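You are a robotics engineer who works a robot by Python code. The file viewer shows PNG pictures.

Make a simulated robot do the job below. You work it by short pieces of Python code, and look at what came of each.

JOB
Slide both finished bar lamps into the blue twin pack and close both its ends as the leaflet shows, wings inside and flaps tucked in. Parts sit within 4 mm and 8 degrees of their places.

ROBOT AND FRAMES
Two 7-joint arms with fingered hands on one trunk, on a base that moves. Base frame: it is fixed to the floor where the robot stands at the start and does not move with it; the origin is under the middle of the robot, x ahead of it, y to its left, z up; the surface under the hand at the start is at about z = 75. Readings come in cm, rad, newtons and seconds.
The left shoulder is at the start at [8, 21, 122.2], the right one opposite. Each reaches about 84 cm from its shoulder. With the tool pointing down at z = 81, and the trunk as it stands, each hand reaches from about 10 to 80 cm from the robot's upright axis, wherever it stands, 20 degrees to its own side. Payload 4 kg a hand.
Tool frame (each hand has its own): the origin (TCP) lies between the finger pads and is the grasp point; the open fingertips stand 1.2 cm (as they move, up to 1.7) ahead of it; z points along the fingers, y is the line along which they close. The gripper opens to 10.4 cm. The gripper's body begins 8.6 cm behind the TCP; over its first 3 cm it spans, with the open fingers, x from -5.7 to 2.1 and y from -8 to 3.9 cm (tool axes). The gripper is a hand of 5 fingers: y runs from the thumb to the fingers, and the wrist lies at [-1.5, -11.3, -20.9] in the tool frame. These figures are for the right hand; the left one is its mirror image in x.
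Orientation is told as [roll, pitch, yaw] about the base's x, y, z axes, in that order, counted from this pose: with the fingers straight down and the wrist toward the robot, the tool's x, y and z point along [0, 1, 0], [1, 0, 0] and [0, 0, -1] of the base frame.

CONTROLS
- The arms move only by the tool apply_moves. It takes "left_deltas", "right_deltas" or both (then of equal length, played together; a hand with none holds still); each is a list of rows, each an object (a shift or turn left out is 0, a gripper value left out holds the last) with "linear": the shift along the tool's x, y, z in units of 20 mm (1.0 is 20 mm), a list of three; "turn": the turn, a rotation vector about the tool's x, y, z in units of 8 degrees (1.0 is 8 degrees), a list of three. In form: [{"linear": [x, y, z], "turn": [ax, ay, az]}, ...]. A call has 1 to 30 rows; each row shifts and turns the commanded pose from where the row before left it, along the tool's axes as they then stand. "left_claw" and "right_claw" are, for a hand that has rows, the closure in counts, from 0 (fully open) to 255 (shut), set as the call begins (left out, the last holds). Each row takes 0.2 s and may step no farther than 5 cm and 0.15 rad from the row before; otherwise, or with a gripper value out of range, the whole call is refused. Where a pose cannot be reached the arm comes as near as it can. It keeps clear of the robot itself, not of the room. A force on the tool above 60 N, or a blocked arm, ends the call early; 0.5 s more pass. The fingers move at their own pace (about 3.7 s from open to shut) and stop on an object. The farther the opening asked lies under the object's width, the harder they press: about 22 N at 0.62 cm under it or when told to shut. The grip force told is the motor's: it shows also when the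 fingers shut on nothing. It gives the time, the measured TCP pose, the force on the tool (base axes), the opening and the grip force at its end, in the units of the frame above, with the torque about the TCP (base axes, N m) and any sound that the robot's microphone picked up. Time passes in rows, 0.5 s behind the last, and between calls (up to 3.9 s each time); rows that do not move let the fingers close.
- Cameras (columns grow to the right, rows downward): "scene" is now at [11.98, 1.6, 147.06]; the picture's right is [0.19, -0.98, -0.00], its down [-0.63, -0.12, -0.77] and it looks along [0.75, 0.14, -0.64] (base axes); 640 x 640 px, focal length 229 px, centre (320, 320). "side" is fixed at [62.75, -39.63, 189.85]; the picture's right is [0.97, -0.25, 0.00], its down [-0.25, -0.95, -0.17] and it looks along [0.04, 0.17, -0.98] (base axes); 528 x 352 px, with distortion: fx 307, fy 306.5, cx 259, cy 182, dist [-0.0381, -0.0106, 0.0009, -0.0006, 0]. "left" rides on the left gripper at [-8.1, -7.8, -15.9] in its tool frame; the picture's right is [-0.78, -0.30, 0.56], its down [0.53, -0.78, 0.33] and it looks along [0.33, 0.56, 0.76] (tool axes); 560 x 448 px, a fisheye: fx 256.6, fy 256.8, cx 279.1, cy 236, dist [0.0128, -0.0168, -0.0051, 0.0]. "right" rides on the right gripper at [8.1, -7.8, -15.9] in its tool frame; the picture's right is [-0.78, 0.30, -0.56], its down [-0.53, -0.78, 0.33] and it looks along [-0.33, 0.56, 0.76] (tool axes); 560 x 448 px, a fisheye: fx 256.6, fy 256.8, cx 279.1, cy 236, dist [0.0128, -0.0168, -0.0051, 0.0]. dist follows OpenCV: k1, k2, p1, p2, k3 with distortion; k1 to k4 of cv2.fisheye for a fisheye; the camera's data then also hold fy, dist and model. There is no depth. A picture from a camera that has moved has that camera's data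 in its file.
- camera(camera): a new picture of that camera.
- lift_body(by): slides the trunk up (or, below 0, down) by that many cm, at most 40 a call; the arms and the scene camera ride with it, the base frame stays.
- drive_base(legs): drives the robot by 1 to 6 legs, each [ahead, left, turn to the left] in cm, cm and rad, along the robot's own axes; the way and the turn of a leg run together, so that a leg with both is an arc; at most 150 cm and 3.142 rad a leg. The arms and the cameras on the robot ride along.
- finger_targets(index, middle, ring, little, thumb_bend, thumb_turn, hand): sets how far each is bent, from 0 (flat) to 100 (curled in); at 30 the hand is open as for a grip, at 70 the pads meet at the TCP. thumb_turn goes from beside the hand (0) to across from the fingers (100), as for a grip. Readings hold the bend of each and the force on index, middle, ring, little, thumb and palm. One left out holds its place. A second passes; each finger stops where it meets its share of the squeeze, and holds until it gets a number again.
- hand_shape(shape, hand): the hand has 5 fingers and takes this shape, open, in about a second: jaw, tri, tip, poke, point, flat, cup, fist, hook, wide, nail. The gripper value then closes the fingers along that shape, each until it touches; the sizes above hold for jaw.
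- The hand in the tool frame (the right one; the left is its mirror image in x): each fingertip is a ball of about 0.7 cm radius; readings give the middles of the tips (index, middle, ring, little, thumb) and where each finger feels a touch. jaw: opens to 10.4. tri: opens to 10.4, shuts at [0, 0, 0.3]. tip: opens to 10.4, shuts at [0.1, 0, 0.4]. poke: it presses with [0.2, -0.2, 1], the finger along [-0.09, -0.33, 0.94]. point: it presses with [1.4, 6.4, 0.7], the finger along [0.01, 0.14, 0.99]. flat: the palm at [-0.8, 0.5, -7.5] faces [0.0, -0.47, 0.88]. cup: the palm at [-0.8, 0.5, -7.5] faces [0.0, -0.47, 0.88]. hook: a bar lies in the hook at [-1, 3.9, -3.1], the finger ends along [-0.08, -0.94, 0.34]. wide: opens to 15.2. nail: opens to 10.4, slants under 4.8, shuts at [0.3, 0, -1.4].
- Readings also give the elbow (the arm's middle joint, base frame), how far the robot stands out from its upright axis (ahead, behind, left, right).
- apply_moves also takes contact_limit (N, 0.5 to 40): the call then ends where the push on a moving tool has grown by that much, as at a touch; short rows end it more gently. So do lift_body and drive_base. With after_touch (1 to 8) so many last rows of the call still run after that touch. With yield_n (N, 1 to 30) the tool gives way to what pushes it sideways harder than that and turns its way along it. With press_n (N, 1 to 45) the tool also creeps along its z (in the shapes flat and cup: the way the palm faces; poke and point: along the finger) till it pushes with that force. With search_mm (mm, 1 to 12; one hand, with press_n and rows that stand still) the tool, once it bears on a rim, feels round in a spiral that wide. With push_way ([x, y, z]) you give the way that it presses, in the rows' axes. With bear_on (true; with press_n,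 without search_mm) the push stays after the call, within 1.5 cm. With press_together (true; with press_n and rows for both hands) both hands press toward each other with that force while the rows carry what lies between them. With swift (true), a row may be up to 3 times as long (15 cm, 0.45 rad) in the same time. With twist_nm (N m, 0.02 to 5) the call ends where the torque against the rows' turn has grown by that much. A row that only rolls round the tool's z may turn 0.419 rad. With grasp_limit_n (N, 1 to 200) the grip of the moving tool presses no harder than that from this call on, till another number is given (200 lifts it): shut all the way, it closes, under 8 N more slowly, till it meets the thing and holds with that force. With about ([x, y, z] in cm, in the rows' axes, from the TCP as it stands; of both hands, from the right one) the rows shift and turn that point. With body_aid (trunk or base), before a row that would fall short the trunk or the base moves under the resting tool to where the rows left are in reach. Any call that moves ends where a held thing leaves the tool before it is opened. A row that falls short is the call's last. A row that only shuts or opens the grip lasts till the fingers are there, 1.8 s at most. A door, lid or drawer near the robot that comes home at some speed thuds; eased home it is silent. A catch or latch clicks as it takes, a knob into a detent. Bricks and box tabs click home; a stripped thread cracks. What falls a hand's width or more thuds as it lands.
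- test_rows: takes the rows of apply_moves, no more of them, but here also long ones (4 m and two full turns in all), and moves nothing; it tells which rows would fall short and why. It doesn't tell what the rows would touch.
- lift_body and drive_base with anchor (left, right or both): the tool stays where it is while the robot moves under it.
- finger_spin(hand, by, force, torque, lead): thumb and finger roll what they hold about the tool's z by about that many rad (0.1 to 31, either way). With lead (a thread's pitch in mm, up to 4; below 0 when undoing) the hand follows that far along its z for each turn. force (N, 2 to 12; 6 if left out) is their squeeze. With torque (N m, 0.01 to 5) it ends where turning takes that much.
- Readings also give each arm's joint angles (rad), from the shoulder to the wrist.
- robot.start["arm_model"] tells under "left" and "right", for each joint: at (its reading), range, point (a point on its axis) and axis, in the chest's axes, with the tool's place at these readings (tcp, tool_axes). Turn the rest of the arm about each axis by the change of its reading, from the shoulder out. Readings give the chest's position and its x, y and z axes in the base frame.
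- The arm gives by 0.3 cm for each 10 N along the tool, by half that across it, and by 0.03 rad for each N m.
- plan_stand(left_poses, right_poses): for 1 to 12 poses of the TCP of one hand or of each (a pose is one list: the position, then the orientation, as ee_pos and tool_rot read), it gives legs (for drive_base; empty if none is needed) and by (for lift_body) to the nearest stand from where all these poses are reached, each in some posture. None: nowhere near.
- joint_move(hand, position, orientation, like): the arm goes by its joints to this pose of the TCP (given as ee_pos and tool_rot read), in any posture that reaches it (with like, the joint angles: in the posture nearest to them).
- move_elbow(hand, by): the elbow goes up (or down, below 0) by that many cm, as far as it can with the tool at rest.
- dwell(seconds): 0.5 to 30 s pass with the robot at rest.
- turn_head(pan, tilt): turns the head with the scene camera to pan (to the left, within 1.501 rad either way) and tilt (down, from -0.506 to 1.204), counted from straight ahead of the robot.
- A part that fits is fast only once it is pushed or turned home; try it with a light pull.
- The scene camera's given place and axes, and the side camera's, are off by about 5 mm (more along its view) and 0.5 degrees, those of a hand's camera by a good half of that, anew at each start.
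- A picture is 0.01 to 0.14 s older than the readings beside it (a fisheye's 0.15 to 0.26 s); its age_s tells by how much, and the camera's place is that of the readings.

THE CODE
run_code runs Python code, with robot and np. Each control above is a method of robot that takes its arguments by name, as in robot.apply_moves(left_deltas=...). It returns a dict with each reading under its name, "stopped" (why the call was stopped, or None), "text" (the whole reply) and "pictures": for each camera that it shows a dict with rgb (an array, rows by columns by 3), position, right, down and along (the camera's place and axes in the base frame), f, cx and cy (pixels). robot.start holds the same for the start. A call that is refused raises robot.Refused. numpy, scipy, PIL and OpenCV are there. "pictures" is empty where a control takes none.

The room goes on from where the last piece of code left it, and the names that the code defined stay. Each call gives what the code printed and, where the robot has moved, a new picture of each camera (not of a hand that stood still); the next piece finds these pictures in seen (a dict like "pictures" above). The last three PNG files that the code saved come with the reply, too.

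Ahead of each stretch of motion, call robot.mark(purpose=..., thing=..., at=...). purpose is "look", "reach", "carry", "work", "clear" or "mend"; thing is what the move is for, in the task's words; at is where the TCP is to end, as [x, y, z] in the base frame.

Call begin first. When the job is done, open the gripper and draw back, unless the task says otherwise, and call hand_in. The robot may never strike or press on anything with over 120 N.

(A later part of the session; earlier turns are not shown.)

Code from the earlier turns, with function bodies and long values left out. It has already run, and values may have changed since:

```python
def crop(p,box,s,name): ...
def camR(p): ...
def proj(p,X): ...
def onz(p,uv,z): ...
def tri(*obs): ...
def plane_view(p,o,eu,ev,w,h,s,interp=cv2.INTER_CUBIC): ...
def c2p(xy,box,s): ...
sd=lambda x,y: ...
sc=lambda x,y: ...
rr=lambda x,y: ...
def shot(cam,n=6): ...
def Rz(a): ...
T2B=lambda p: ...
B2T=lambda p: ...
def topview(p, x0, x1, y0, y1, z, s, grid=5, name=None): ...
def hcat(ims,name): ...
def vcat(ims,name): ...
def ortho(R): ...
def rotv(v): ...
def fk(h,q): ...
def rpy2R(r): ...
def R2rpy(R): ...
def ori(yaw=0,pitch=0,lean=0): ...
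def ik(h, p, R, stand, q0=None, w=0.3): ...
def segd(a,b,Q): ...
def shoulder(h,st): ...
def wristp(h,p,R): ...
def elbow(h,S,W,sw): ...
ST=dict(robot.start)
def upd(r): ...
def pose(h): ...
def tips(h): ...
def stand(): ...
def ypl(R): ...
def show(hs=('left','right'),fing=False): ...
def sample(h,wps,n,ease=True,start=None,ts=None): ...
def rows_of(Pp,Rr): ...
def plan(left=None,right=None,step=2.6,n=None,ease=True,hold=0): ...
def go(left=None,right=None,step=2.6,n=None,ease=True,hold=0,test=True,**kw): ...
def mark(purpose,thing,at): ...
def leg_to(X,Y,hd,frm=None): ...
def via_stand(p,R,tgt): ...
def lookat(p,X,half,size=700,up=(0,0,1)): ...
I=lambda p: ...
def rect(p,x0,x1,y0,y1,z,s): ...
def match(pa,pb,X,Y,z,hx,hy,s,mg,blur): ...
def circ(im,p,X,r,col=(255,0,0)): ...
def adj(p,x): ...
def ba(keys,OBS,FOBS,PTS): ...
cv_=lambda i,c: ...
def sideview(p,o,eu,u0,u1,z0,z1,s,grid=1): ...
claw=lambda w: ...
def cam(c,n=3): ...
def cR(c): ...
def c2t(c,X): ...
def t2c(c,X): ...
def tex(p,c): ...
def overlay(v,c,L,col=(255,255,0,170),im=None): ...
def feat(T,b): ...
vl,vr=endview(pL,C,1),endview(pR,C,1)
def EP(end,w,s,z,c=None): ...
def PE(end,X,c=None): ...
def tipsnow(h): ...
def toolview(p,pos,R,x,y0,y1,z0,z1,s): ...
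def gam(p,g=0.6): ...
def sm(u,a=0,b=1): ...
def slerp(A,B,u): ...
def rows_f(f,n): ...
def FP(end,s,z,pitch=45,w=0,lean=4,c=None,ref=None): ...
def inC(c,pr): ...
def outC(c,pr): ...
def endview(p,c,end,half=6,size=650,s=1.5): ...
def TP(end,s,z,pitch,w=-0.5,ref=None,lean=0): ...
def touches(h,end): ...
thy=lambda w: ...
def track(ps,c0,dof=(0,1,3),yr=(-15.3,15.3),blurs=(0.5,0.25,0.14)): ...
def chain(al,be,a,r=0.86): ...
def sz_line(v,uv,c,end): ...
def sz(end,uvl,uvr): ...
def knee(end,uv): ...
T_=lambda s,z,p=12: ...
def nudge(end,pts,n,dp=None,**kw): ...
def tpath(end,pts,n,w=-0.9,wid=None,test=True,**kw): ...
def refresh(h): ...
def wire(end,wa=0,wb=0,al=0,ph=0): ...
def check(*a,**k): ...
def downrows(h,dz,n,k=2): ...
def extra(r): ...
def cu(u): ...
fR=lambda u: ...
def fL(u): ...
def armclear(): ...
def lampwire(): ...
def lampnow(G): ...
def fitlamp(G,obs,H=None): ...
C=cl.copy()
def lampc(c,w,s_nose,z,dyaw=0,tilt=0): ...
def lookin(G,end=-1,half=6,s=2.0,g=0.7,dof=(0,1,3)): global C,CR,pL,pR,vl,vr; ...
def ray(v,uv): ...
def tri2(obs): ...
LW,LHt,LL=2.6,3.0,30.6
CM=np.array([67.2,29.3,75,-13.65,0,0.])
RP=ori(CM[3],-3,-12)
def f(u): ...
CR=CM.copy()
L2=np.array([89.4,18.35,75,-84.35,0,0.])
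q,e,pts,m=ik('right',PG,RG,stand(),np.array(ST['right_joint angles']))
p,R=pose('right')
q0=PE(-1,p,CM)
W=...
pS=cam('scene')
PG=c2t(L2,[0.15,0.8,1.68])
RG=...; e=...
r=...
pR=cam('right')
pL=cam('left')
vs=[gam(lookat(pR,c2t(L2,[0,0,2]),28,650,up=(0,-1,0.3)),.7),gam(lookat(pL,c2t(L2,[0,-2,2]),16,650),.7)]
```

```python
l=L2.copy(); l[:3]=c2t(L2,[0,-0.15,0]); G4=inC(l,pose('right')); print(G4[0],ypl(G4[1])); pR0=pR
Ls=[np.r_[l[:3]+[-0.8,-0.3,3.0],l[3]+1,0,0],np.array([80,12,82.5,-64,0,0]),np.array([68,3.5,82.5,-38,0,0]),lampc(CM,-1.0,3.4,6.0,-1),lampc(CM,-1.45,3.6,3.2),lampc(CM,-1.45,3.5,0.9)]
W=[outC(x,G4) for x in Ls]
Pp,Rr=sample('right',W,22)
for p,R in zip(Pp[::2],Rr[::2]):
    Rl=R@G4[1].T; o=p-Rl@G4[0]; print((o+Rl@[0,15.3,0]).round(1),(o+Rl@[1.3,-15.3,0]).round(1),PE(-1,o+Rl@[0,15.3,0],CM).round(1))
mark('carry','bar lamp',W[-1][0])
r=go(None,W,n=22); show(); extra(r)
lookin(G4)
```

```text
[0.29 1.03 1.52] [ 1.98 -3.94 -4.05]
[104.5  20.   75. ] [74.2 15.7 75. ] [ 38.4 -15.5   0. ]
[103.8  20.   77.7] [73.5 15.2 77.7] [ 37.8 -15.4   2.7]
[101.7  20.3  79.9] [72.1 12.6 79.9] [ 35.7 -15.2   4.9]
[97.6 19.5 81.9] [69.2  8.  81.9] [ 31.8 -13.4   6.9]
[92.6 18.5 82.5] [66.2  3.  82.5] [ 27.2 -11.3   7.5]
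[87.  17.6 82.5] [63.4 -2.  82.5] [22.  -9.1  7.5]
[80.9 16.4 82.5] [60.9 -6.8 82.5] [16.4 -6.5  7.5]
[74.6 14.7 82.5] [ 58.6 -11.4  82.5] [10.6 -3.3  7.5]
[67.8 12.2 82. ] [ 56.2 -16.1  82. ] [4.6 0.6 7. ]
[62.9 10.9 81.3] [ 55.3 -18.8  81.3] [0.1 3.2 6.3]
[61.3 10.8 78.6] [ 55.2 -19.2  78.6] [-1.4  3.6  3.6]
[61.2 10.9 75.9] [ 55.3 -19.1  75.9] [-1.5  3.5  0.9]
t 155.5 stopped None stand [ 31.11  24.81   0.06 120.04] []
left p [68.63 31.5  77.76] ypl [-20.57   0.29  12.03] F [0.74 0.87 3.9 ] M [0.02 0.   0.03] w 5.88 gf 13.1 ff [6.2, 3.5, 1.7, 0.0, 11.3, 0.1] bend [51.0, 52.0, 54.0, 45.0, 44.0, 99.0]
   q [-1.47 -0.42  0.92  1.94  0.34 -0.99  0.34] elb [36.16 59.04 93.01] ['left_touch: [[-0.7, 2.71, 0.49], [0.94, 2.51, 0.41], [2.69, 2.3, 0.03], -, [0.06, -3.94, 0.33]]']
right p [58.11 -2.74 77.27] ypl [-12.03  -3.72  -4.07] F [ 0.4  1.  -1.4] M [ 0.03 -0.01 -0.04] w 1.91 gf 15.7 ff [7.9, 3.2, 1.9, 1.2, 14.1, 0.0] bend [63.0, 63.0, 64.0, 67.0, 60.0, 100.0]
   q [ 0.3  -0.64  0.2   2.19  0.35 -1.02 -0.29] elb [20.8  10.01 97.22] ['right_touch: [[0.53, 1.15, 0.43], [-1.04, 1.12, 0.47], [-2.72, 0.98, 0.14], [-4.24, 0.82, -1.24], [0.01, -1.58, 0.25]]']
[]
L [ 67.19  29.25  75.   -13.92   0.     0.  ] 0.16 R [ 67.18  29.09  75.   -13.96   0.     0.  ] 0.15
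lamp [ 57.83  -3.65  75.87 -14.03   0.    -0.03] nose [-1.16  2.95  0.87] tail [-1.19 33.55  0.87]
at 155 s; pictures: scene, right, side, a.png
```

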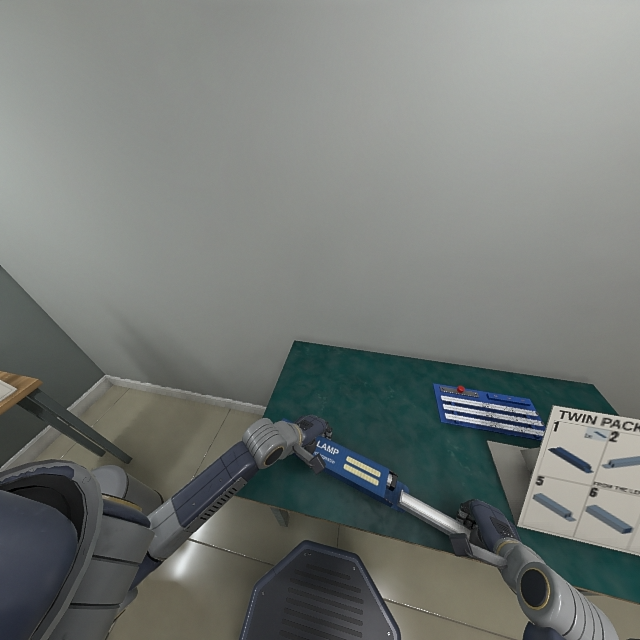

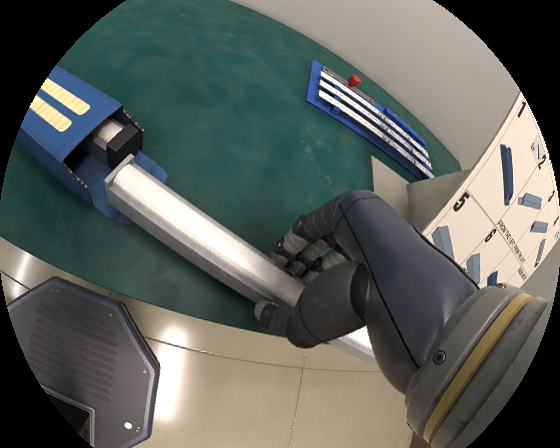

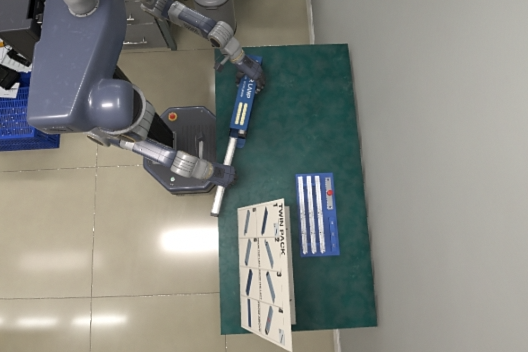

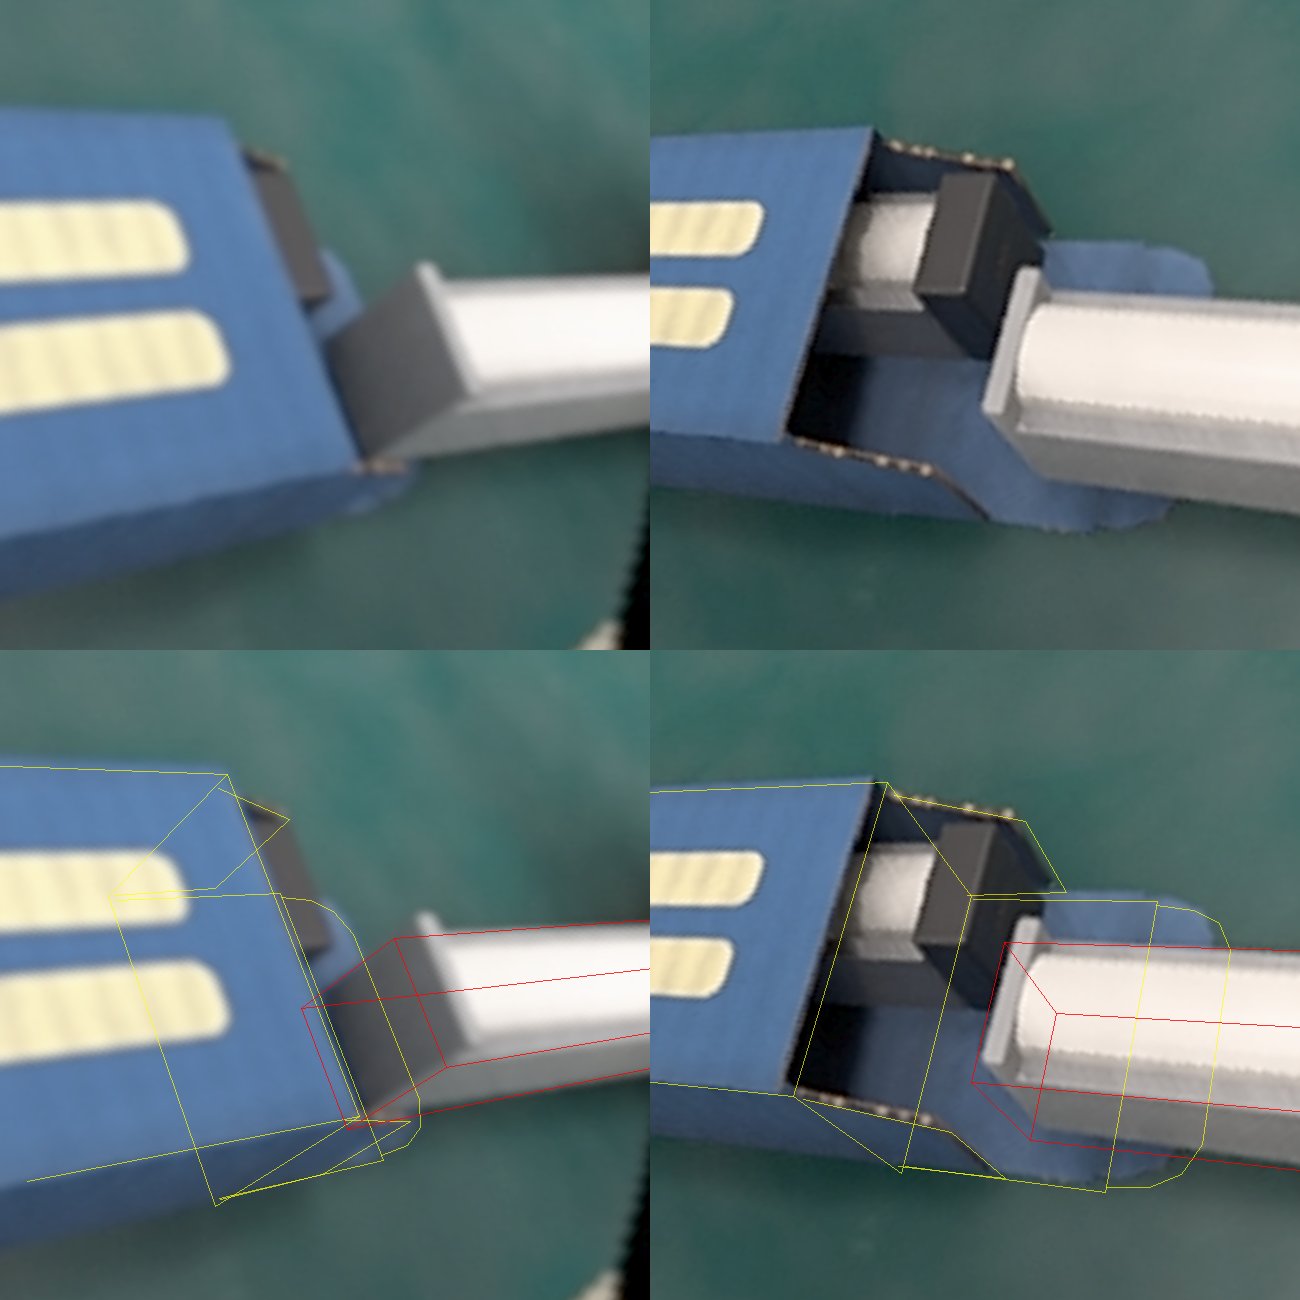

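```python
for nm,a,b in[('mouth far',(228,122),(222,129)),('mouth near',(358,463),(132,439)),('far wing',(283,163),(362,164)),('near wing',(404,467),(280,471)),('cap far',(277,170),(346,174)),('cap near',(328,295),(313,292)),('nose far',(415,265),(368,268)),('nose near',(468,398),(331,409))]:
    print(nm,tri2([(vl,C,a),(vr,CR,b)]),tri2([(vl,CR,a),(vr,CR,b)]))
l=lampnow(G4); pS=cam('scene'); pD=cam('side')
v1=gam(lookat(pL,c2t(l,[0,10,2]),8,700),.7); v2=gam(lookat(pD,c2t(l,[0,10,2]),35,700,up=(1,0,0)),.7); v3=gam(lookat(pR,c2t(l,[0,-4,2]),14,700),.7); v4=gam(lookat(pS,c2t(l,[0,5,2]),20,700),.7)
o=[overlay(v,l,lampwire(),(255,0,0,200)) for v in(v1,v2,v3,v4)]
vcat([hcat(o[:2],'b.png'),hcat(o[2:],'b.png')],'b.png')
```

```text
mouth far (array([ 3.17, -0.2 ,  4.63]), np.float64(0.01)) (array([ 3.22, -0.26,  4.53]), np.float64(0.02))
mouth near (array([-3.13, -0.15,  4.54]), np.float64(0.02)) (array([-3.11, -0.21,  4.45]), np.float64(0.04))
far wing (array([3.27, 2.16, 3.19]), np.float64(0.01)) (array([3.32, 2.11, 3.08]), np.float64(0.03))
near wing (array([-3.03,  2.07,  3.28]), np.float64(0.02)) (array([-3.01,  2.02,  3.18]), np.float64(0.03))
cap far (array([3.05, 1.88, 3.22]), np.float64(0.01)) (array([3.11, 1.83, 3.12]), np.float64(0.0))
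cap near (array([0.4 , 1.86, 3.3 ]), np.float64(0.02)) (array([0.43, 1.81, 3.2 ]), np.float64(0.03))
nose far (array([0.41, 3.3 , 4.26]), np.float64(0.0)) (array([0.45, 3.25, 4.17]), np.float64(0.01))
nose near (array([-2.24,  3.23,  4.28]), np.float64(0.05)) (array([-2.22,  3.19,  4.18]), np.float64(0.06))
at 155 s; pictures: b.png
```

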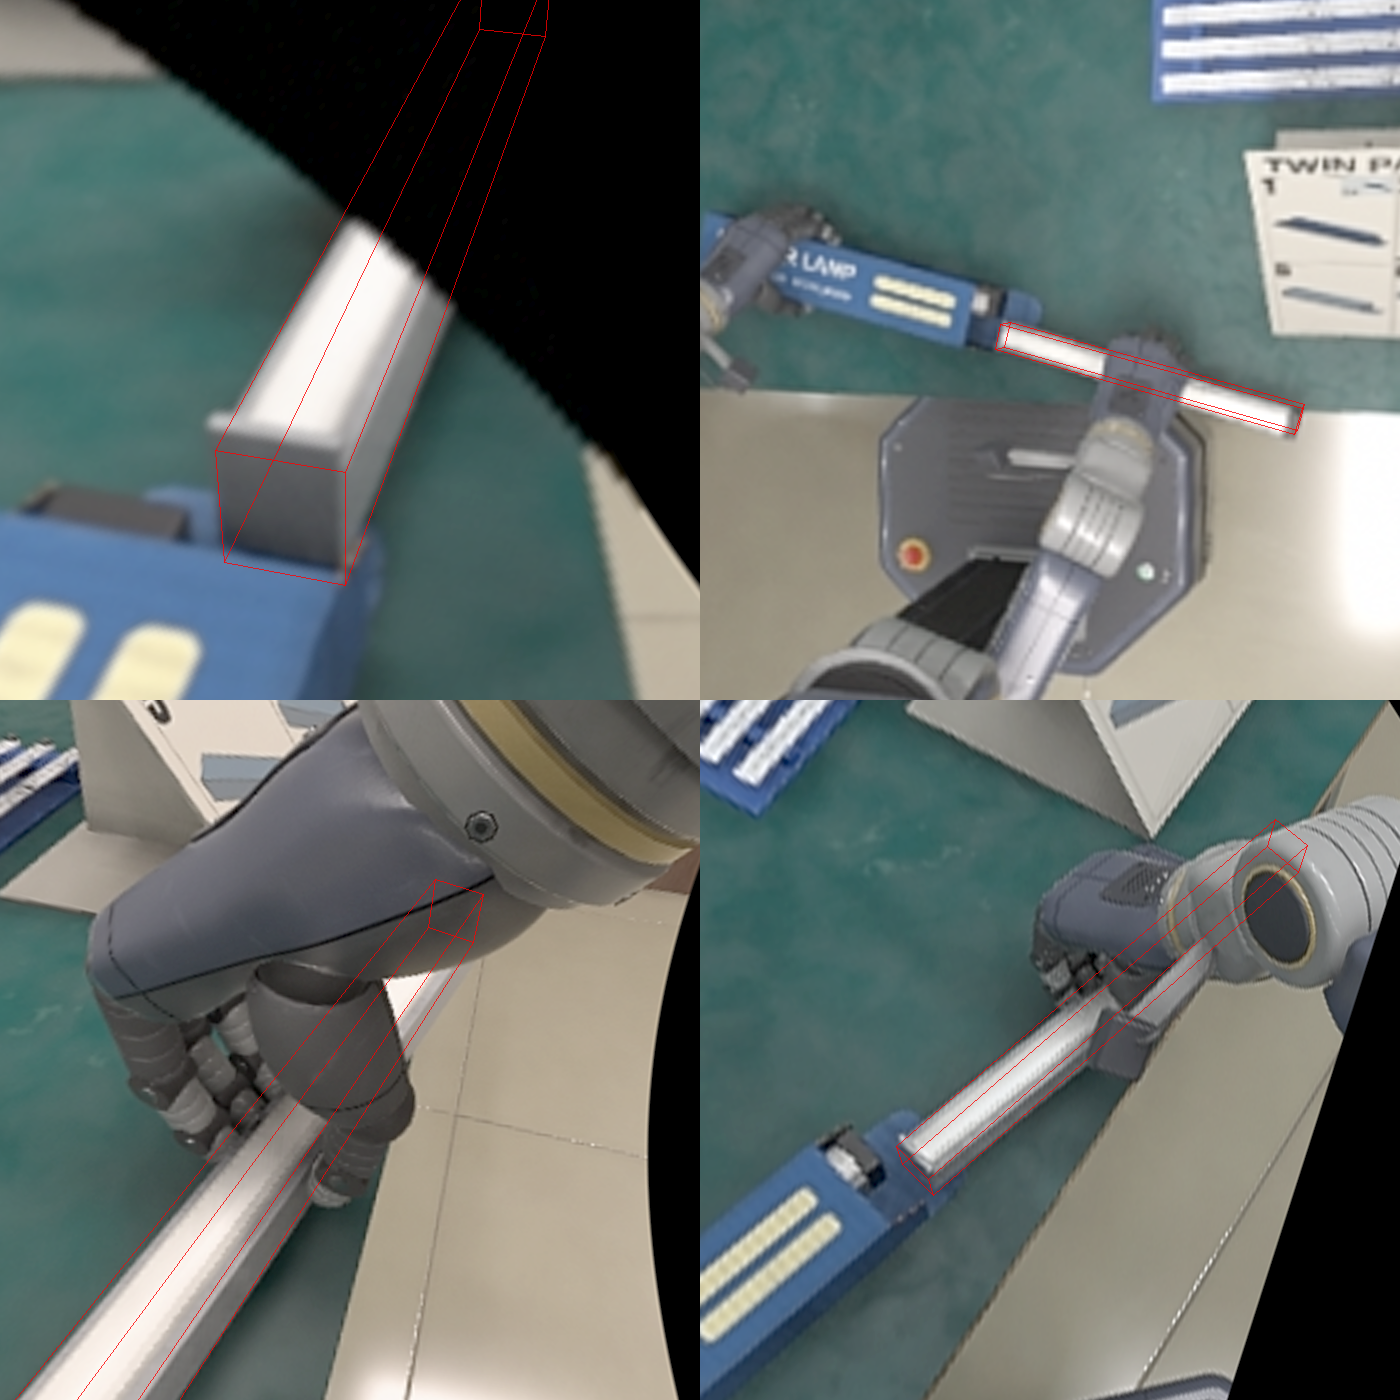

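```python
l=lampnow(G4); l[3]-=0.9; l[4]=1.0; l[:3]+=cR(CR)@[0.02,-0.27,0]
G5=inC(l,pose('right')); print(G5[0],ypl(G5[1]),PE(-1,c2t(l,[[-1.3,LL/2,3],[1.3,LL/2,3]]),CR))
CM=CR.copy(); m=EP(-1,0,0,0,CR); CM[3]=-13.8; CM[:3]+=m-EP(-1,0,0,0,CM)
W1=[outC(lampc(CM,-1.42,2.9,0.6),G5),outC(lampc(CM,-1.42,-0.8,0.55),G5)]
W2=[outC(lampc(CM,-1.48,-6.5,0.4,0),G5),outC(lampc(CM,-1.5,-9.9,0.2,0),G5)]
print(PE(-1,W2[-1][0],CM),ypl(W2[-1][1]))
mark('carry','bar lamp',W2[-1][0])
r=go(None,W1,n=6,ease=False,contact_limit=3); show('right'); extra(r)
lookin(G5)
```

```text
[0.25 1.33 1.49] [ 2.81 -3.99 -3.05] [[-2.2   3.26  4.14]
 [ 0.4   3.3   4.14]]
[-1.25  4.07  1.69] [-10.99  -3.99  -3.05]
t 157.5 stopped None stand [ 31.11  24.81   0.06 120.04] []
right p [58.81  1.24 76.95] ypl [-11.17  -4.01  -2.86] F [-0.09 -0.53 -1.7 ] M [ 0.06 -0.02 -0.01] w 1.91 gf 14.8 ff [7.6, 3.1, 1.6, 1.5, 14.1, 0.0] bend [63.0, 63.0, 64.0, 68.0, 60.0, 100.0]
   q [ 0.33 -0.67 -0.01  2.2   0.13 -0.96 -0.16] elb [20.19 10.   97.78] ['right_touch: [[0.62, 1.19, 0.36], [-1.1, 1.08, 0.42], [-2.69, 1.06, 0.09], [-4.25, 0.88, -1.25], [-0.03, -1.52, 0.27]]']
[]
L [ 67.17  29.23  75.   -13.92   0.     0.  ] 0.16 R [ 67.4   29.48  75.   -14.18   0.     0.  ] 0.16
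lamp [ 58.4   -0.04  75.58 -14.01  -0.18  -0.06] nose [-1.53 -0.25  0.53] tail [-1.45 30.35  0.63]
at 158 s; pictures: scene, right, side, a.png
```

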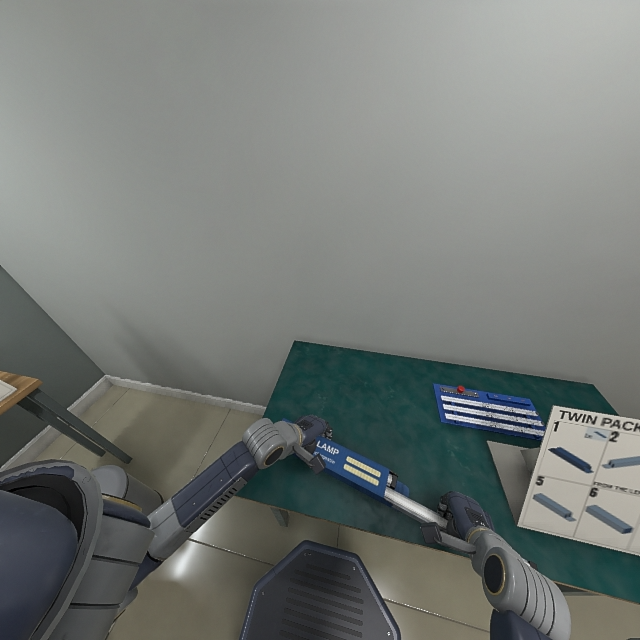

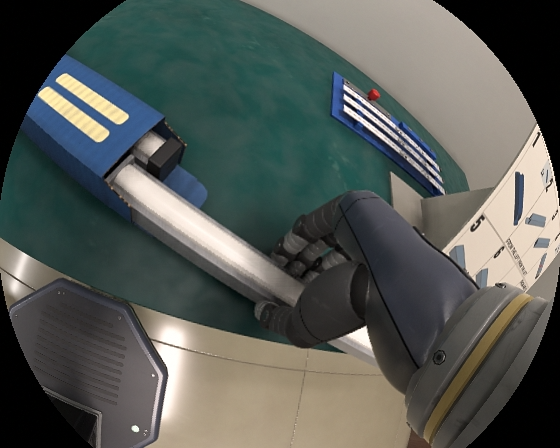

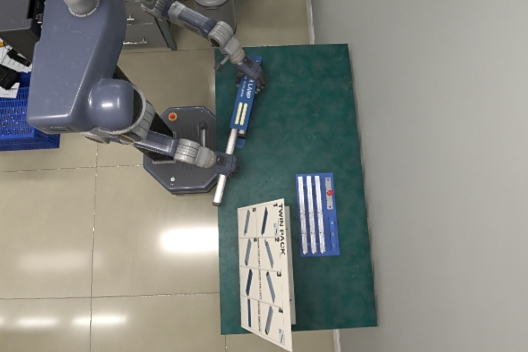

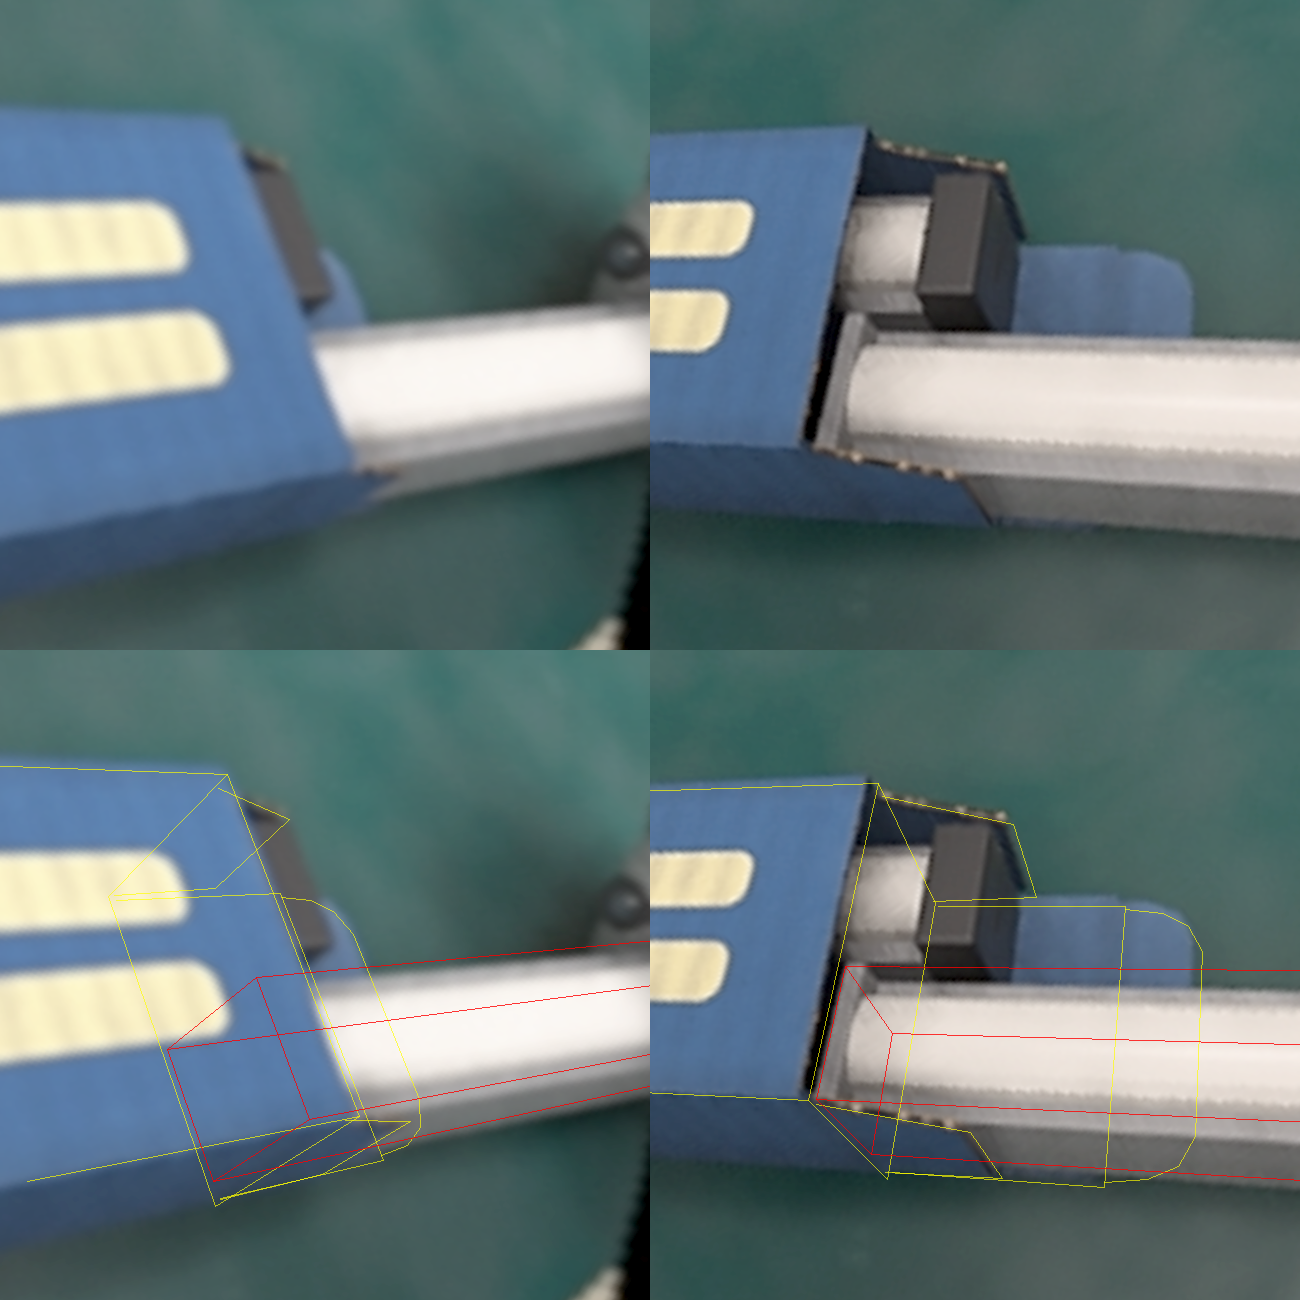

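```python
CM=CR.copy(); m=EP(-1,0,0,0,CR); CM[3]=-13.9; CM[:3]+=m-EP(-1,0,0,0,CM)
W2=[outC(lampc(CM,-1.45,-2.0,0.5,0),G5),outC(lampc(CM,-1.55,-6.5,0.4,0),G5),outC(lampc(CM,-1.6,-9.7,0.2,0),G5)]
r=go(None,W2,n=8); show(); extra(r)
lookin(G5)
if not r['stopped'] and np.linalg.norm(ST['right_ft_force'])<4:
    p,R=pose('right'); q=PE(-1,p,CM); print(q); tl=PE(-1,c2t(lampnow(G5),[0,-LL/2,0]),CM); print(tl)
    RP=ori(CM[3],-3,-12)
    mark('reach','bar lamp',EP(-1,tl[0]-0.4,tl[1]+2.8,2.3,CM))
    def f(u): return EP(-1,q[0],q[1]+4.0*sm(u,0.35,1.3)/sm(1,0.35,1.3),q[2]+3.4*sm(u,0.35,1),CM),R
    r=upd(robot.apply_moves(right_deltas=rows_f(f,5),right_claw=claw(4.0))); show('right'); extra(r)
    if not r['stopped']:
        r=go(None,[(EP(-1,tl[0],18,5.4,CM),slerp(R,RP,0.7)),(EP(-1,tl[0]-.3,tl[1]+2.4,4.7,CM),RP),(EP(-1,tl[0]-.35,tl[1]+2.8,2.3,CM),RP)],n=9,right_claw=255,grasp_limit_n=13); show('right',True); extra(r)
    refresh('right'); pR=cam('right'); pS=cam('scene')
    l=lampc(CM,tl[0],tl[1]-LL,0.1)
    v1=gam(lookat(pR,EP(-1,-1.5,14,2,CM),16,700,up=(1,0,1)),.7); v2=gam(lookat(pS,EP(-1,-1.5,10,2,CM),18,700),.7)
    hcat([overlay(v,CM,wire(-1),im=overlay(v,l,lampwire(),(255,0,0,200))) for v in(v1,v2)],'b.png'); print(PE(-1,tips('right'),CM).round(2).tolist())
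```

```text
t 159.5 stopped None stand [ 31.11  24.81   0.06 120.08] []
left p [68.62 31.5  77.76] ypl [-20.57   0.29  12.03] F [0.54 1.34 4.  ] M [ 0.04 -0.    0.  ] w 5.88 gf 12.7 ff [6.2, 3.5, 1.7, 0.1, 11.3, 0.0] bend [51.0, 52.0, 54.0, 45.0, 44.0, 99.0]
   q [-1.47 -0.42  0.92  1.94  0.33 -0.99  0.34] elb [36.2  58.79 93.32] ['left_touch: [[-0.81, 2.72, 0.43], [0.98, 2.52, 0.4], [2.78, 2.28, 0.01], -, [0.04, -3.84, 0.22]]']
right p [61.09 10.54 76.68] ypl [-10.89  -4.01  -2.92] F [-0.14  0.18 -0.7 ] M [ 0.01 -0.02 -0.01] w 1.92 gf 15.0 ff [8.5, 3.1, 1.7, 1.3, 14.0, 0.0] bend [63.0, 63.0, 64.0, 68.0, 60.0, 100.0]
   q [ 0.42 -0.66 -0.48  2.13 -0.35 -0.95  0.21] elb [20.75 10.69 97.42] ['right_touch: [[0.58, 1.18, 0.47], [-1.1, 1.19, 0.49], [-2.62, 1.02, 0.17], [-4.22, 0.8, -1.15], [0.06, -1.6, 0.39]]']
[]
L [ 67.17  29.24  75.   -13.95   0.     0.  ] 0.16 R [ 67.07  29.53  75.   -14.     0.     0.  ] 0.18
lamp [ 60.67   9.11  75.06 -13.49  -0.14  -0.09] nose [-1.4  -9.71  0.02] tail [-1.14 20.89  0.09]
[-1.32  4.28  1.55]
[-1.45 20.91  0.09]
t 161.8 stopped None stand [ 31.11  24.81   0.06 120.08] []
right p [60.01  6.61 80.06] ypl [-10.71  -3.95  -3.09] F [ 0.4  -0.43 -0.3 ] M [0.02 0.   0.  ] w 3.93 gf 0.0 ff [0.1, 0.0, 0.0, 0.0, 0.0, 0.0] bend [54.0, 54.0, 54.0, 55.0, 55.0, 100.0]
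   q [ 0.37 -0.67 -0.31  2.28 -0.17 -1.05  0.06] elb [20.31 10.5  97.54] []
[]
t 164.1 stopped None stand [ 31.11  24.81   0.06 120.04] []
right p [55.99 -8.39 77.31] ypl [-13.81  -2.81 -11.92] F [-0.79  0.35  0.2 ] M [ 0.03 -0.05  0.02] w 0.02 gf 3.0 ff [0.0, 0.1, 0.1, 0.1, 0.1, 0.0] bend [70.0, 71.0, 71.0, 71.0, 70.0, 100.0]
   q [ 0.31 -0.54  0.58  2.06  0.78 -1.2  -0.58] elb [23.63  9.8  95.26] []
   tips tool [[0.69, 0.24, 0.45], [-1.06, 0.25, 0.31], [-2.66, 0.31, 0.07], [-4.31, 0.61, -1.17], [0.02, -0.7, 0.35]]
   tips T [[56.39, -7.7, 77.0], [55.98, -9.39, 76.78], [55.64, -10.97, 76.68], [55.53, -12.87, 77.53], [55.32, -8.13, 77.01]]
[]
[[-1.41, 23.0, 1.83], [-1.41, 24.75, 1.61], [-1.35, 26.36, 1.51], [-1.0, 28.23, 2.36], [-2.35, 23.68, 1.84]]
at 165 s; pictures: scene, right, side, a.png, b.png
```

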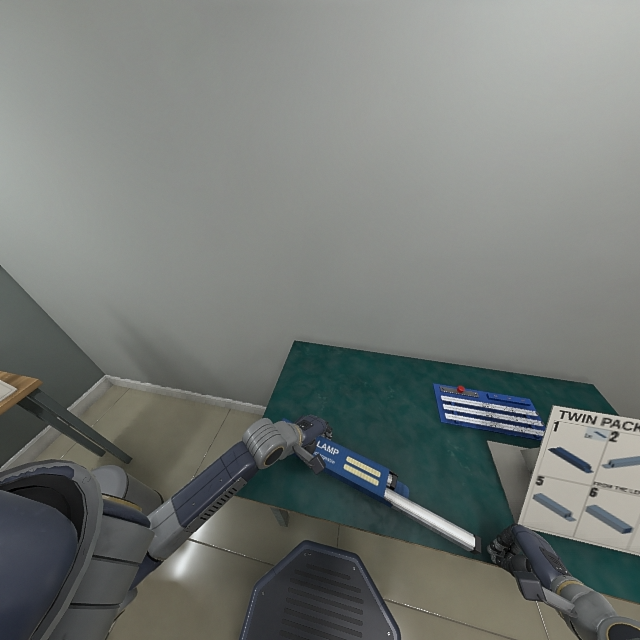

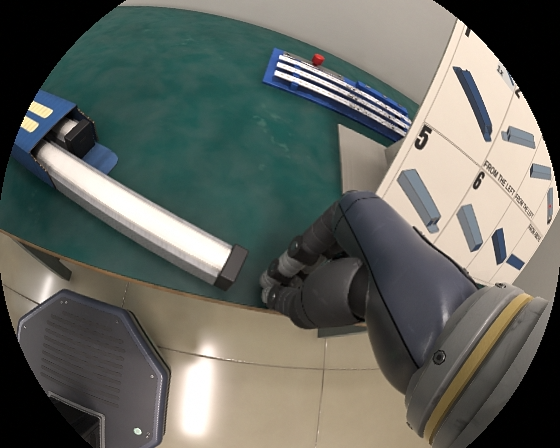

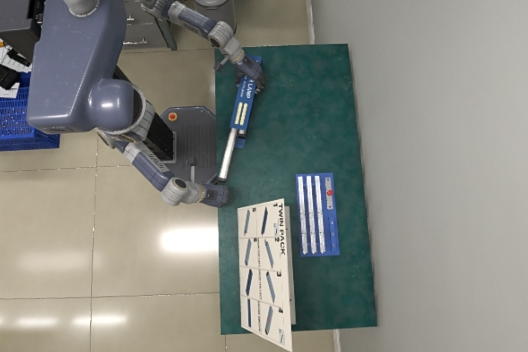

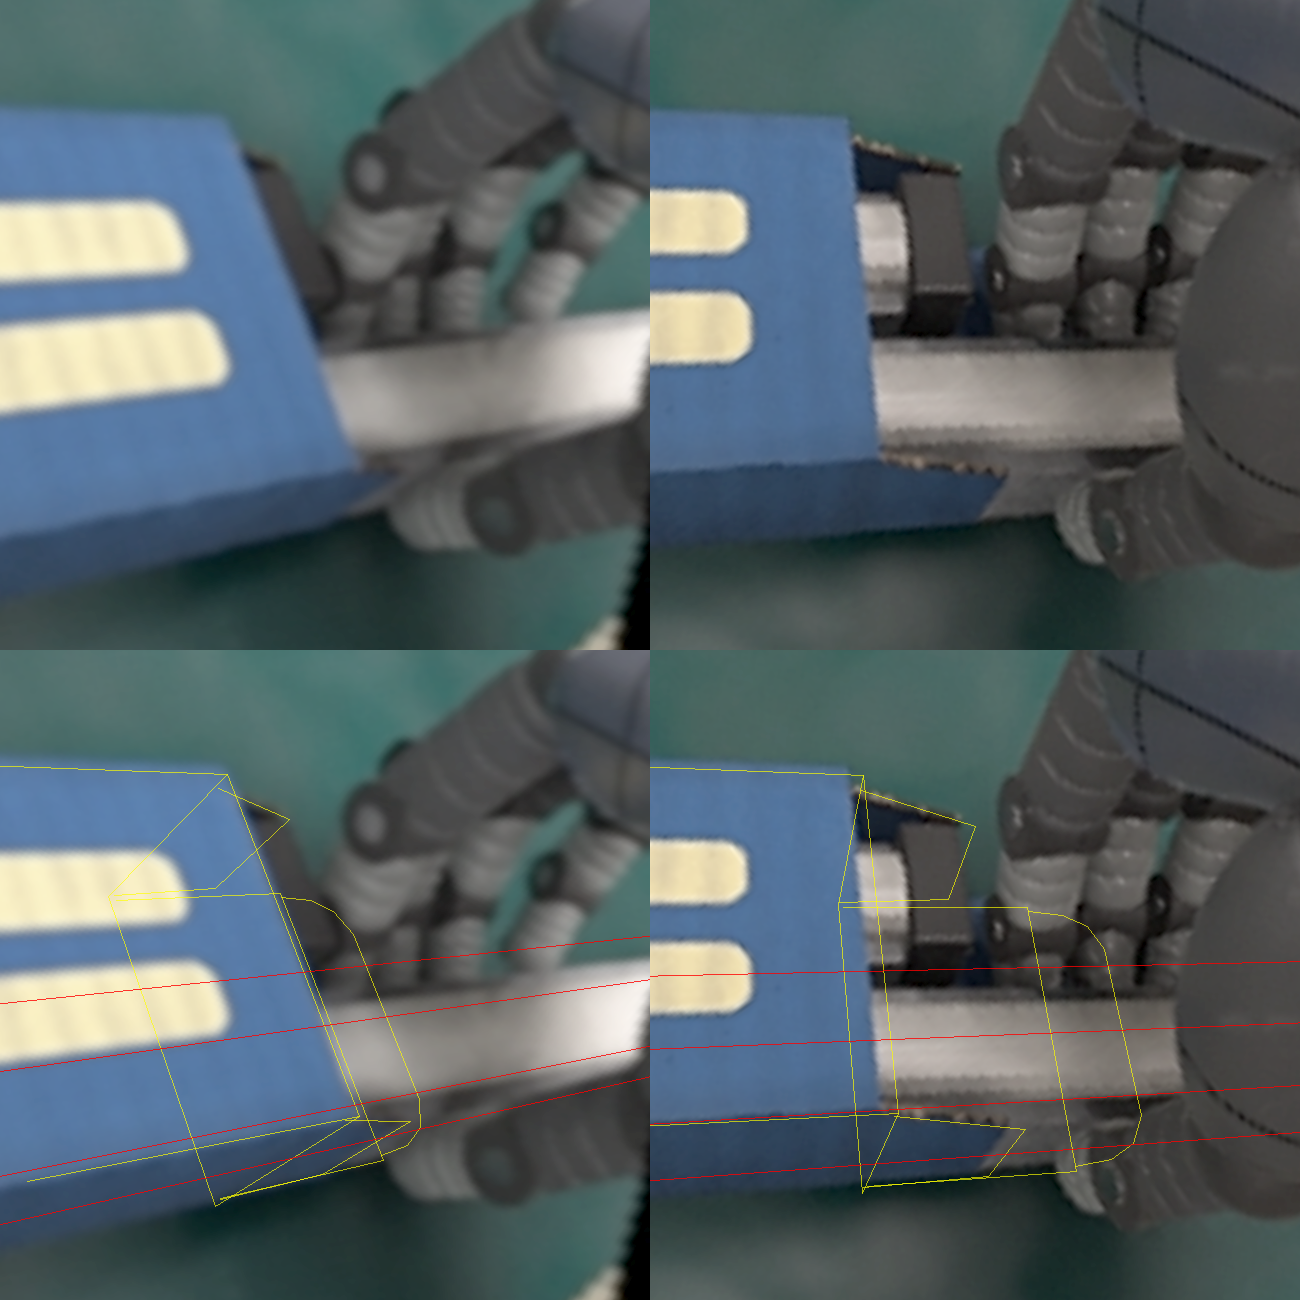

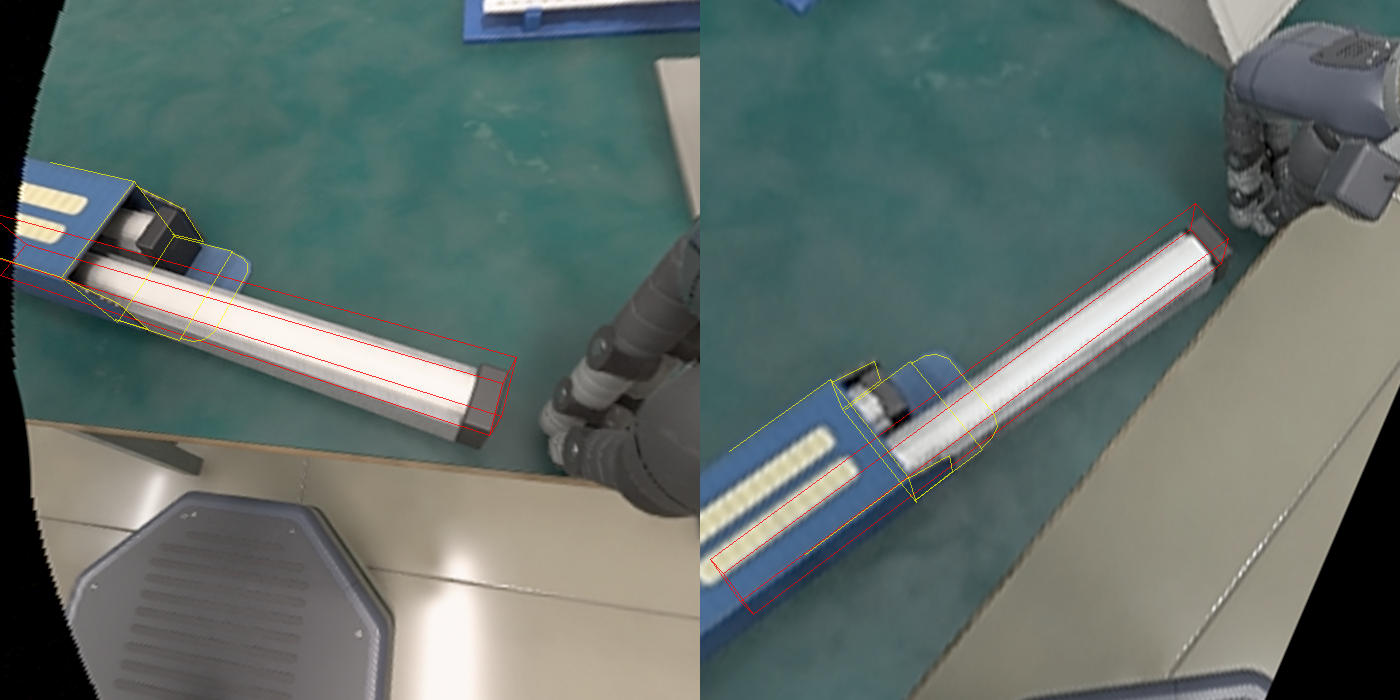

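```python
CM=np.array([67.15,29.45,75,-13.95,0,0.])
RQ=ori(CM[3]-14,0,-28)
W=[(EP(-1,-0.15,22.0,2.65,CM),RQ),(EP(-1,0.05,3.4,2.65,CM),RQ)]
mark('work','bar lamp',EP(-1,0.05,0.7,2.65,CM))
r=go(None,W,n=20,right_claw=claw(0.8),grasp_limit_n=13); show(fing=True); extra(r)
lookin(None); print(PE(-1,tips('right'),CR).round(2).tolist())
```

```text
t 169.4 stopped None stand [ 31.11  24.81   0.06 120.02] []
left p [68.6  31.49 77.74] ypl [-20.57   0.23  12.03] F [-0.72 -0.97  3.2 ] M [-0.02 -0.01  0.02] w 5.77 gf 13.1 ff [6.1, 3.6, 1.6, 0.0, 11.3, 0.0] bend [51.0, 52.0, 54.0, 45.0, 45.0, 99.0]
   q [-1.47 -0.42  0.92  1.94  0.34 -0.99  0.34] elb [36.29 58.91 93.34] ['left_touch: [[-0.7, 2.63, 0.37], [0.99, 2.5, 0.42], [2.74, 2.29, 0.0], -, [-0.03, -3.86, 0.28]]']
   tips tool [[-0.58, 3.27, 0.45], [1.1, 2.98, 0.42], [2.73, 2.75, 0.04], [4.34, 4.16, -1.17], [-0.01, -4.37, 0.33]]
   tips T [[71.43, 29.72, 77.43], [71.74, 31.37, 77.11], [72.11, 33.02, 77.14], [74.07, 34.23, 78.0], [64.48, 32.95, 77.4]]
right p [62.53 10.92 77.72] ypl [-28.19  -0.17 -28.19] F [-0.64 -0.34  0.1 ] M [0.01 0.01 0.  ] w 0.71 gf 0.0 ff [0.4, 0.0, 0.0, 0.1, 0.5, 0.1] bend [66.0, 67.0, 67.0, 67.0, 67.0, 100.0]
   q [ 0.35 -0.78 -0.23  2.12  0.11 -0.59  0.34] elb [ 18.11  11.13 100.3 ] ['right_touch: [[0.98, 1.14, 1.19], -, -, -, [0.37, -1.45, 1.34]]']
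   tips tool [[0.61, 1.11, 0.4], [-1.1, 1.1, 0.36], [-2.72, 1.15, 0.13], [-4.24, 1.33, -1.22], [0.0, -1.26, 0.28]]
   tips T [[63.85, 11.04, 77.65], [63.12, 9.7, 76.88], [62.44, 8.32, 76.32], [61.66, 6.5, 76.79], [61.48, 11.64, 77.48]]
[]
L [ 67.14  29.24  75.   -13.88   0.     0.  ] 0.16 R [ 67.2   29.43  75.   -14.29   0.     0.  ] 0.18
[[1.4, 3.11, 2.67], [1.01, 4.59, 1.9], [0.69, 6.1, 1.34], [0.39, 8.06, 1.81], [-1.05, 3.12, 2.5]]
at 169 s; pictures: scene, right, side, a.png
```

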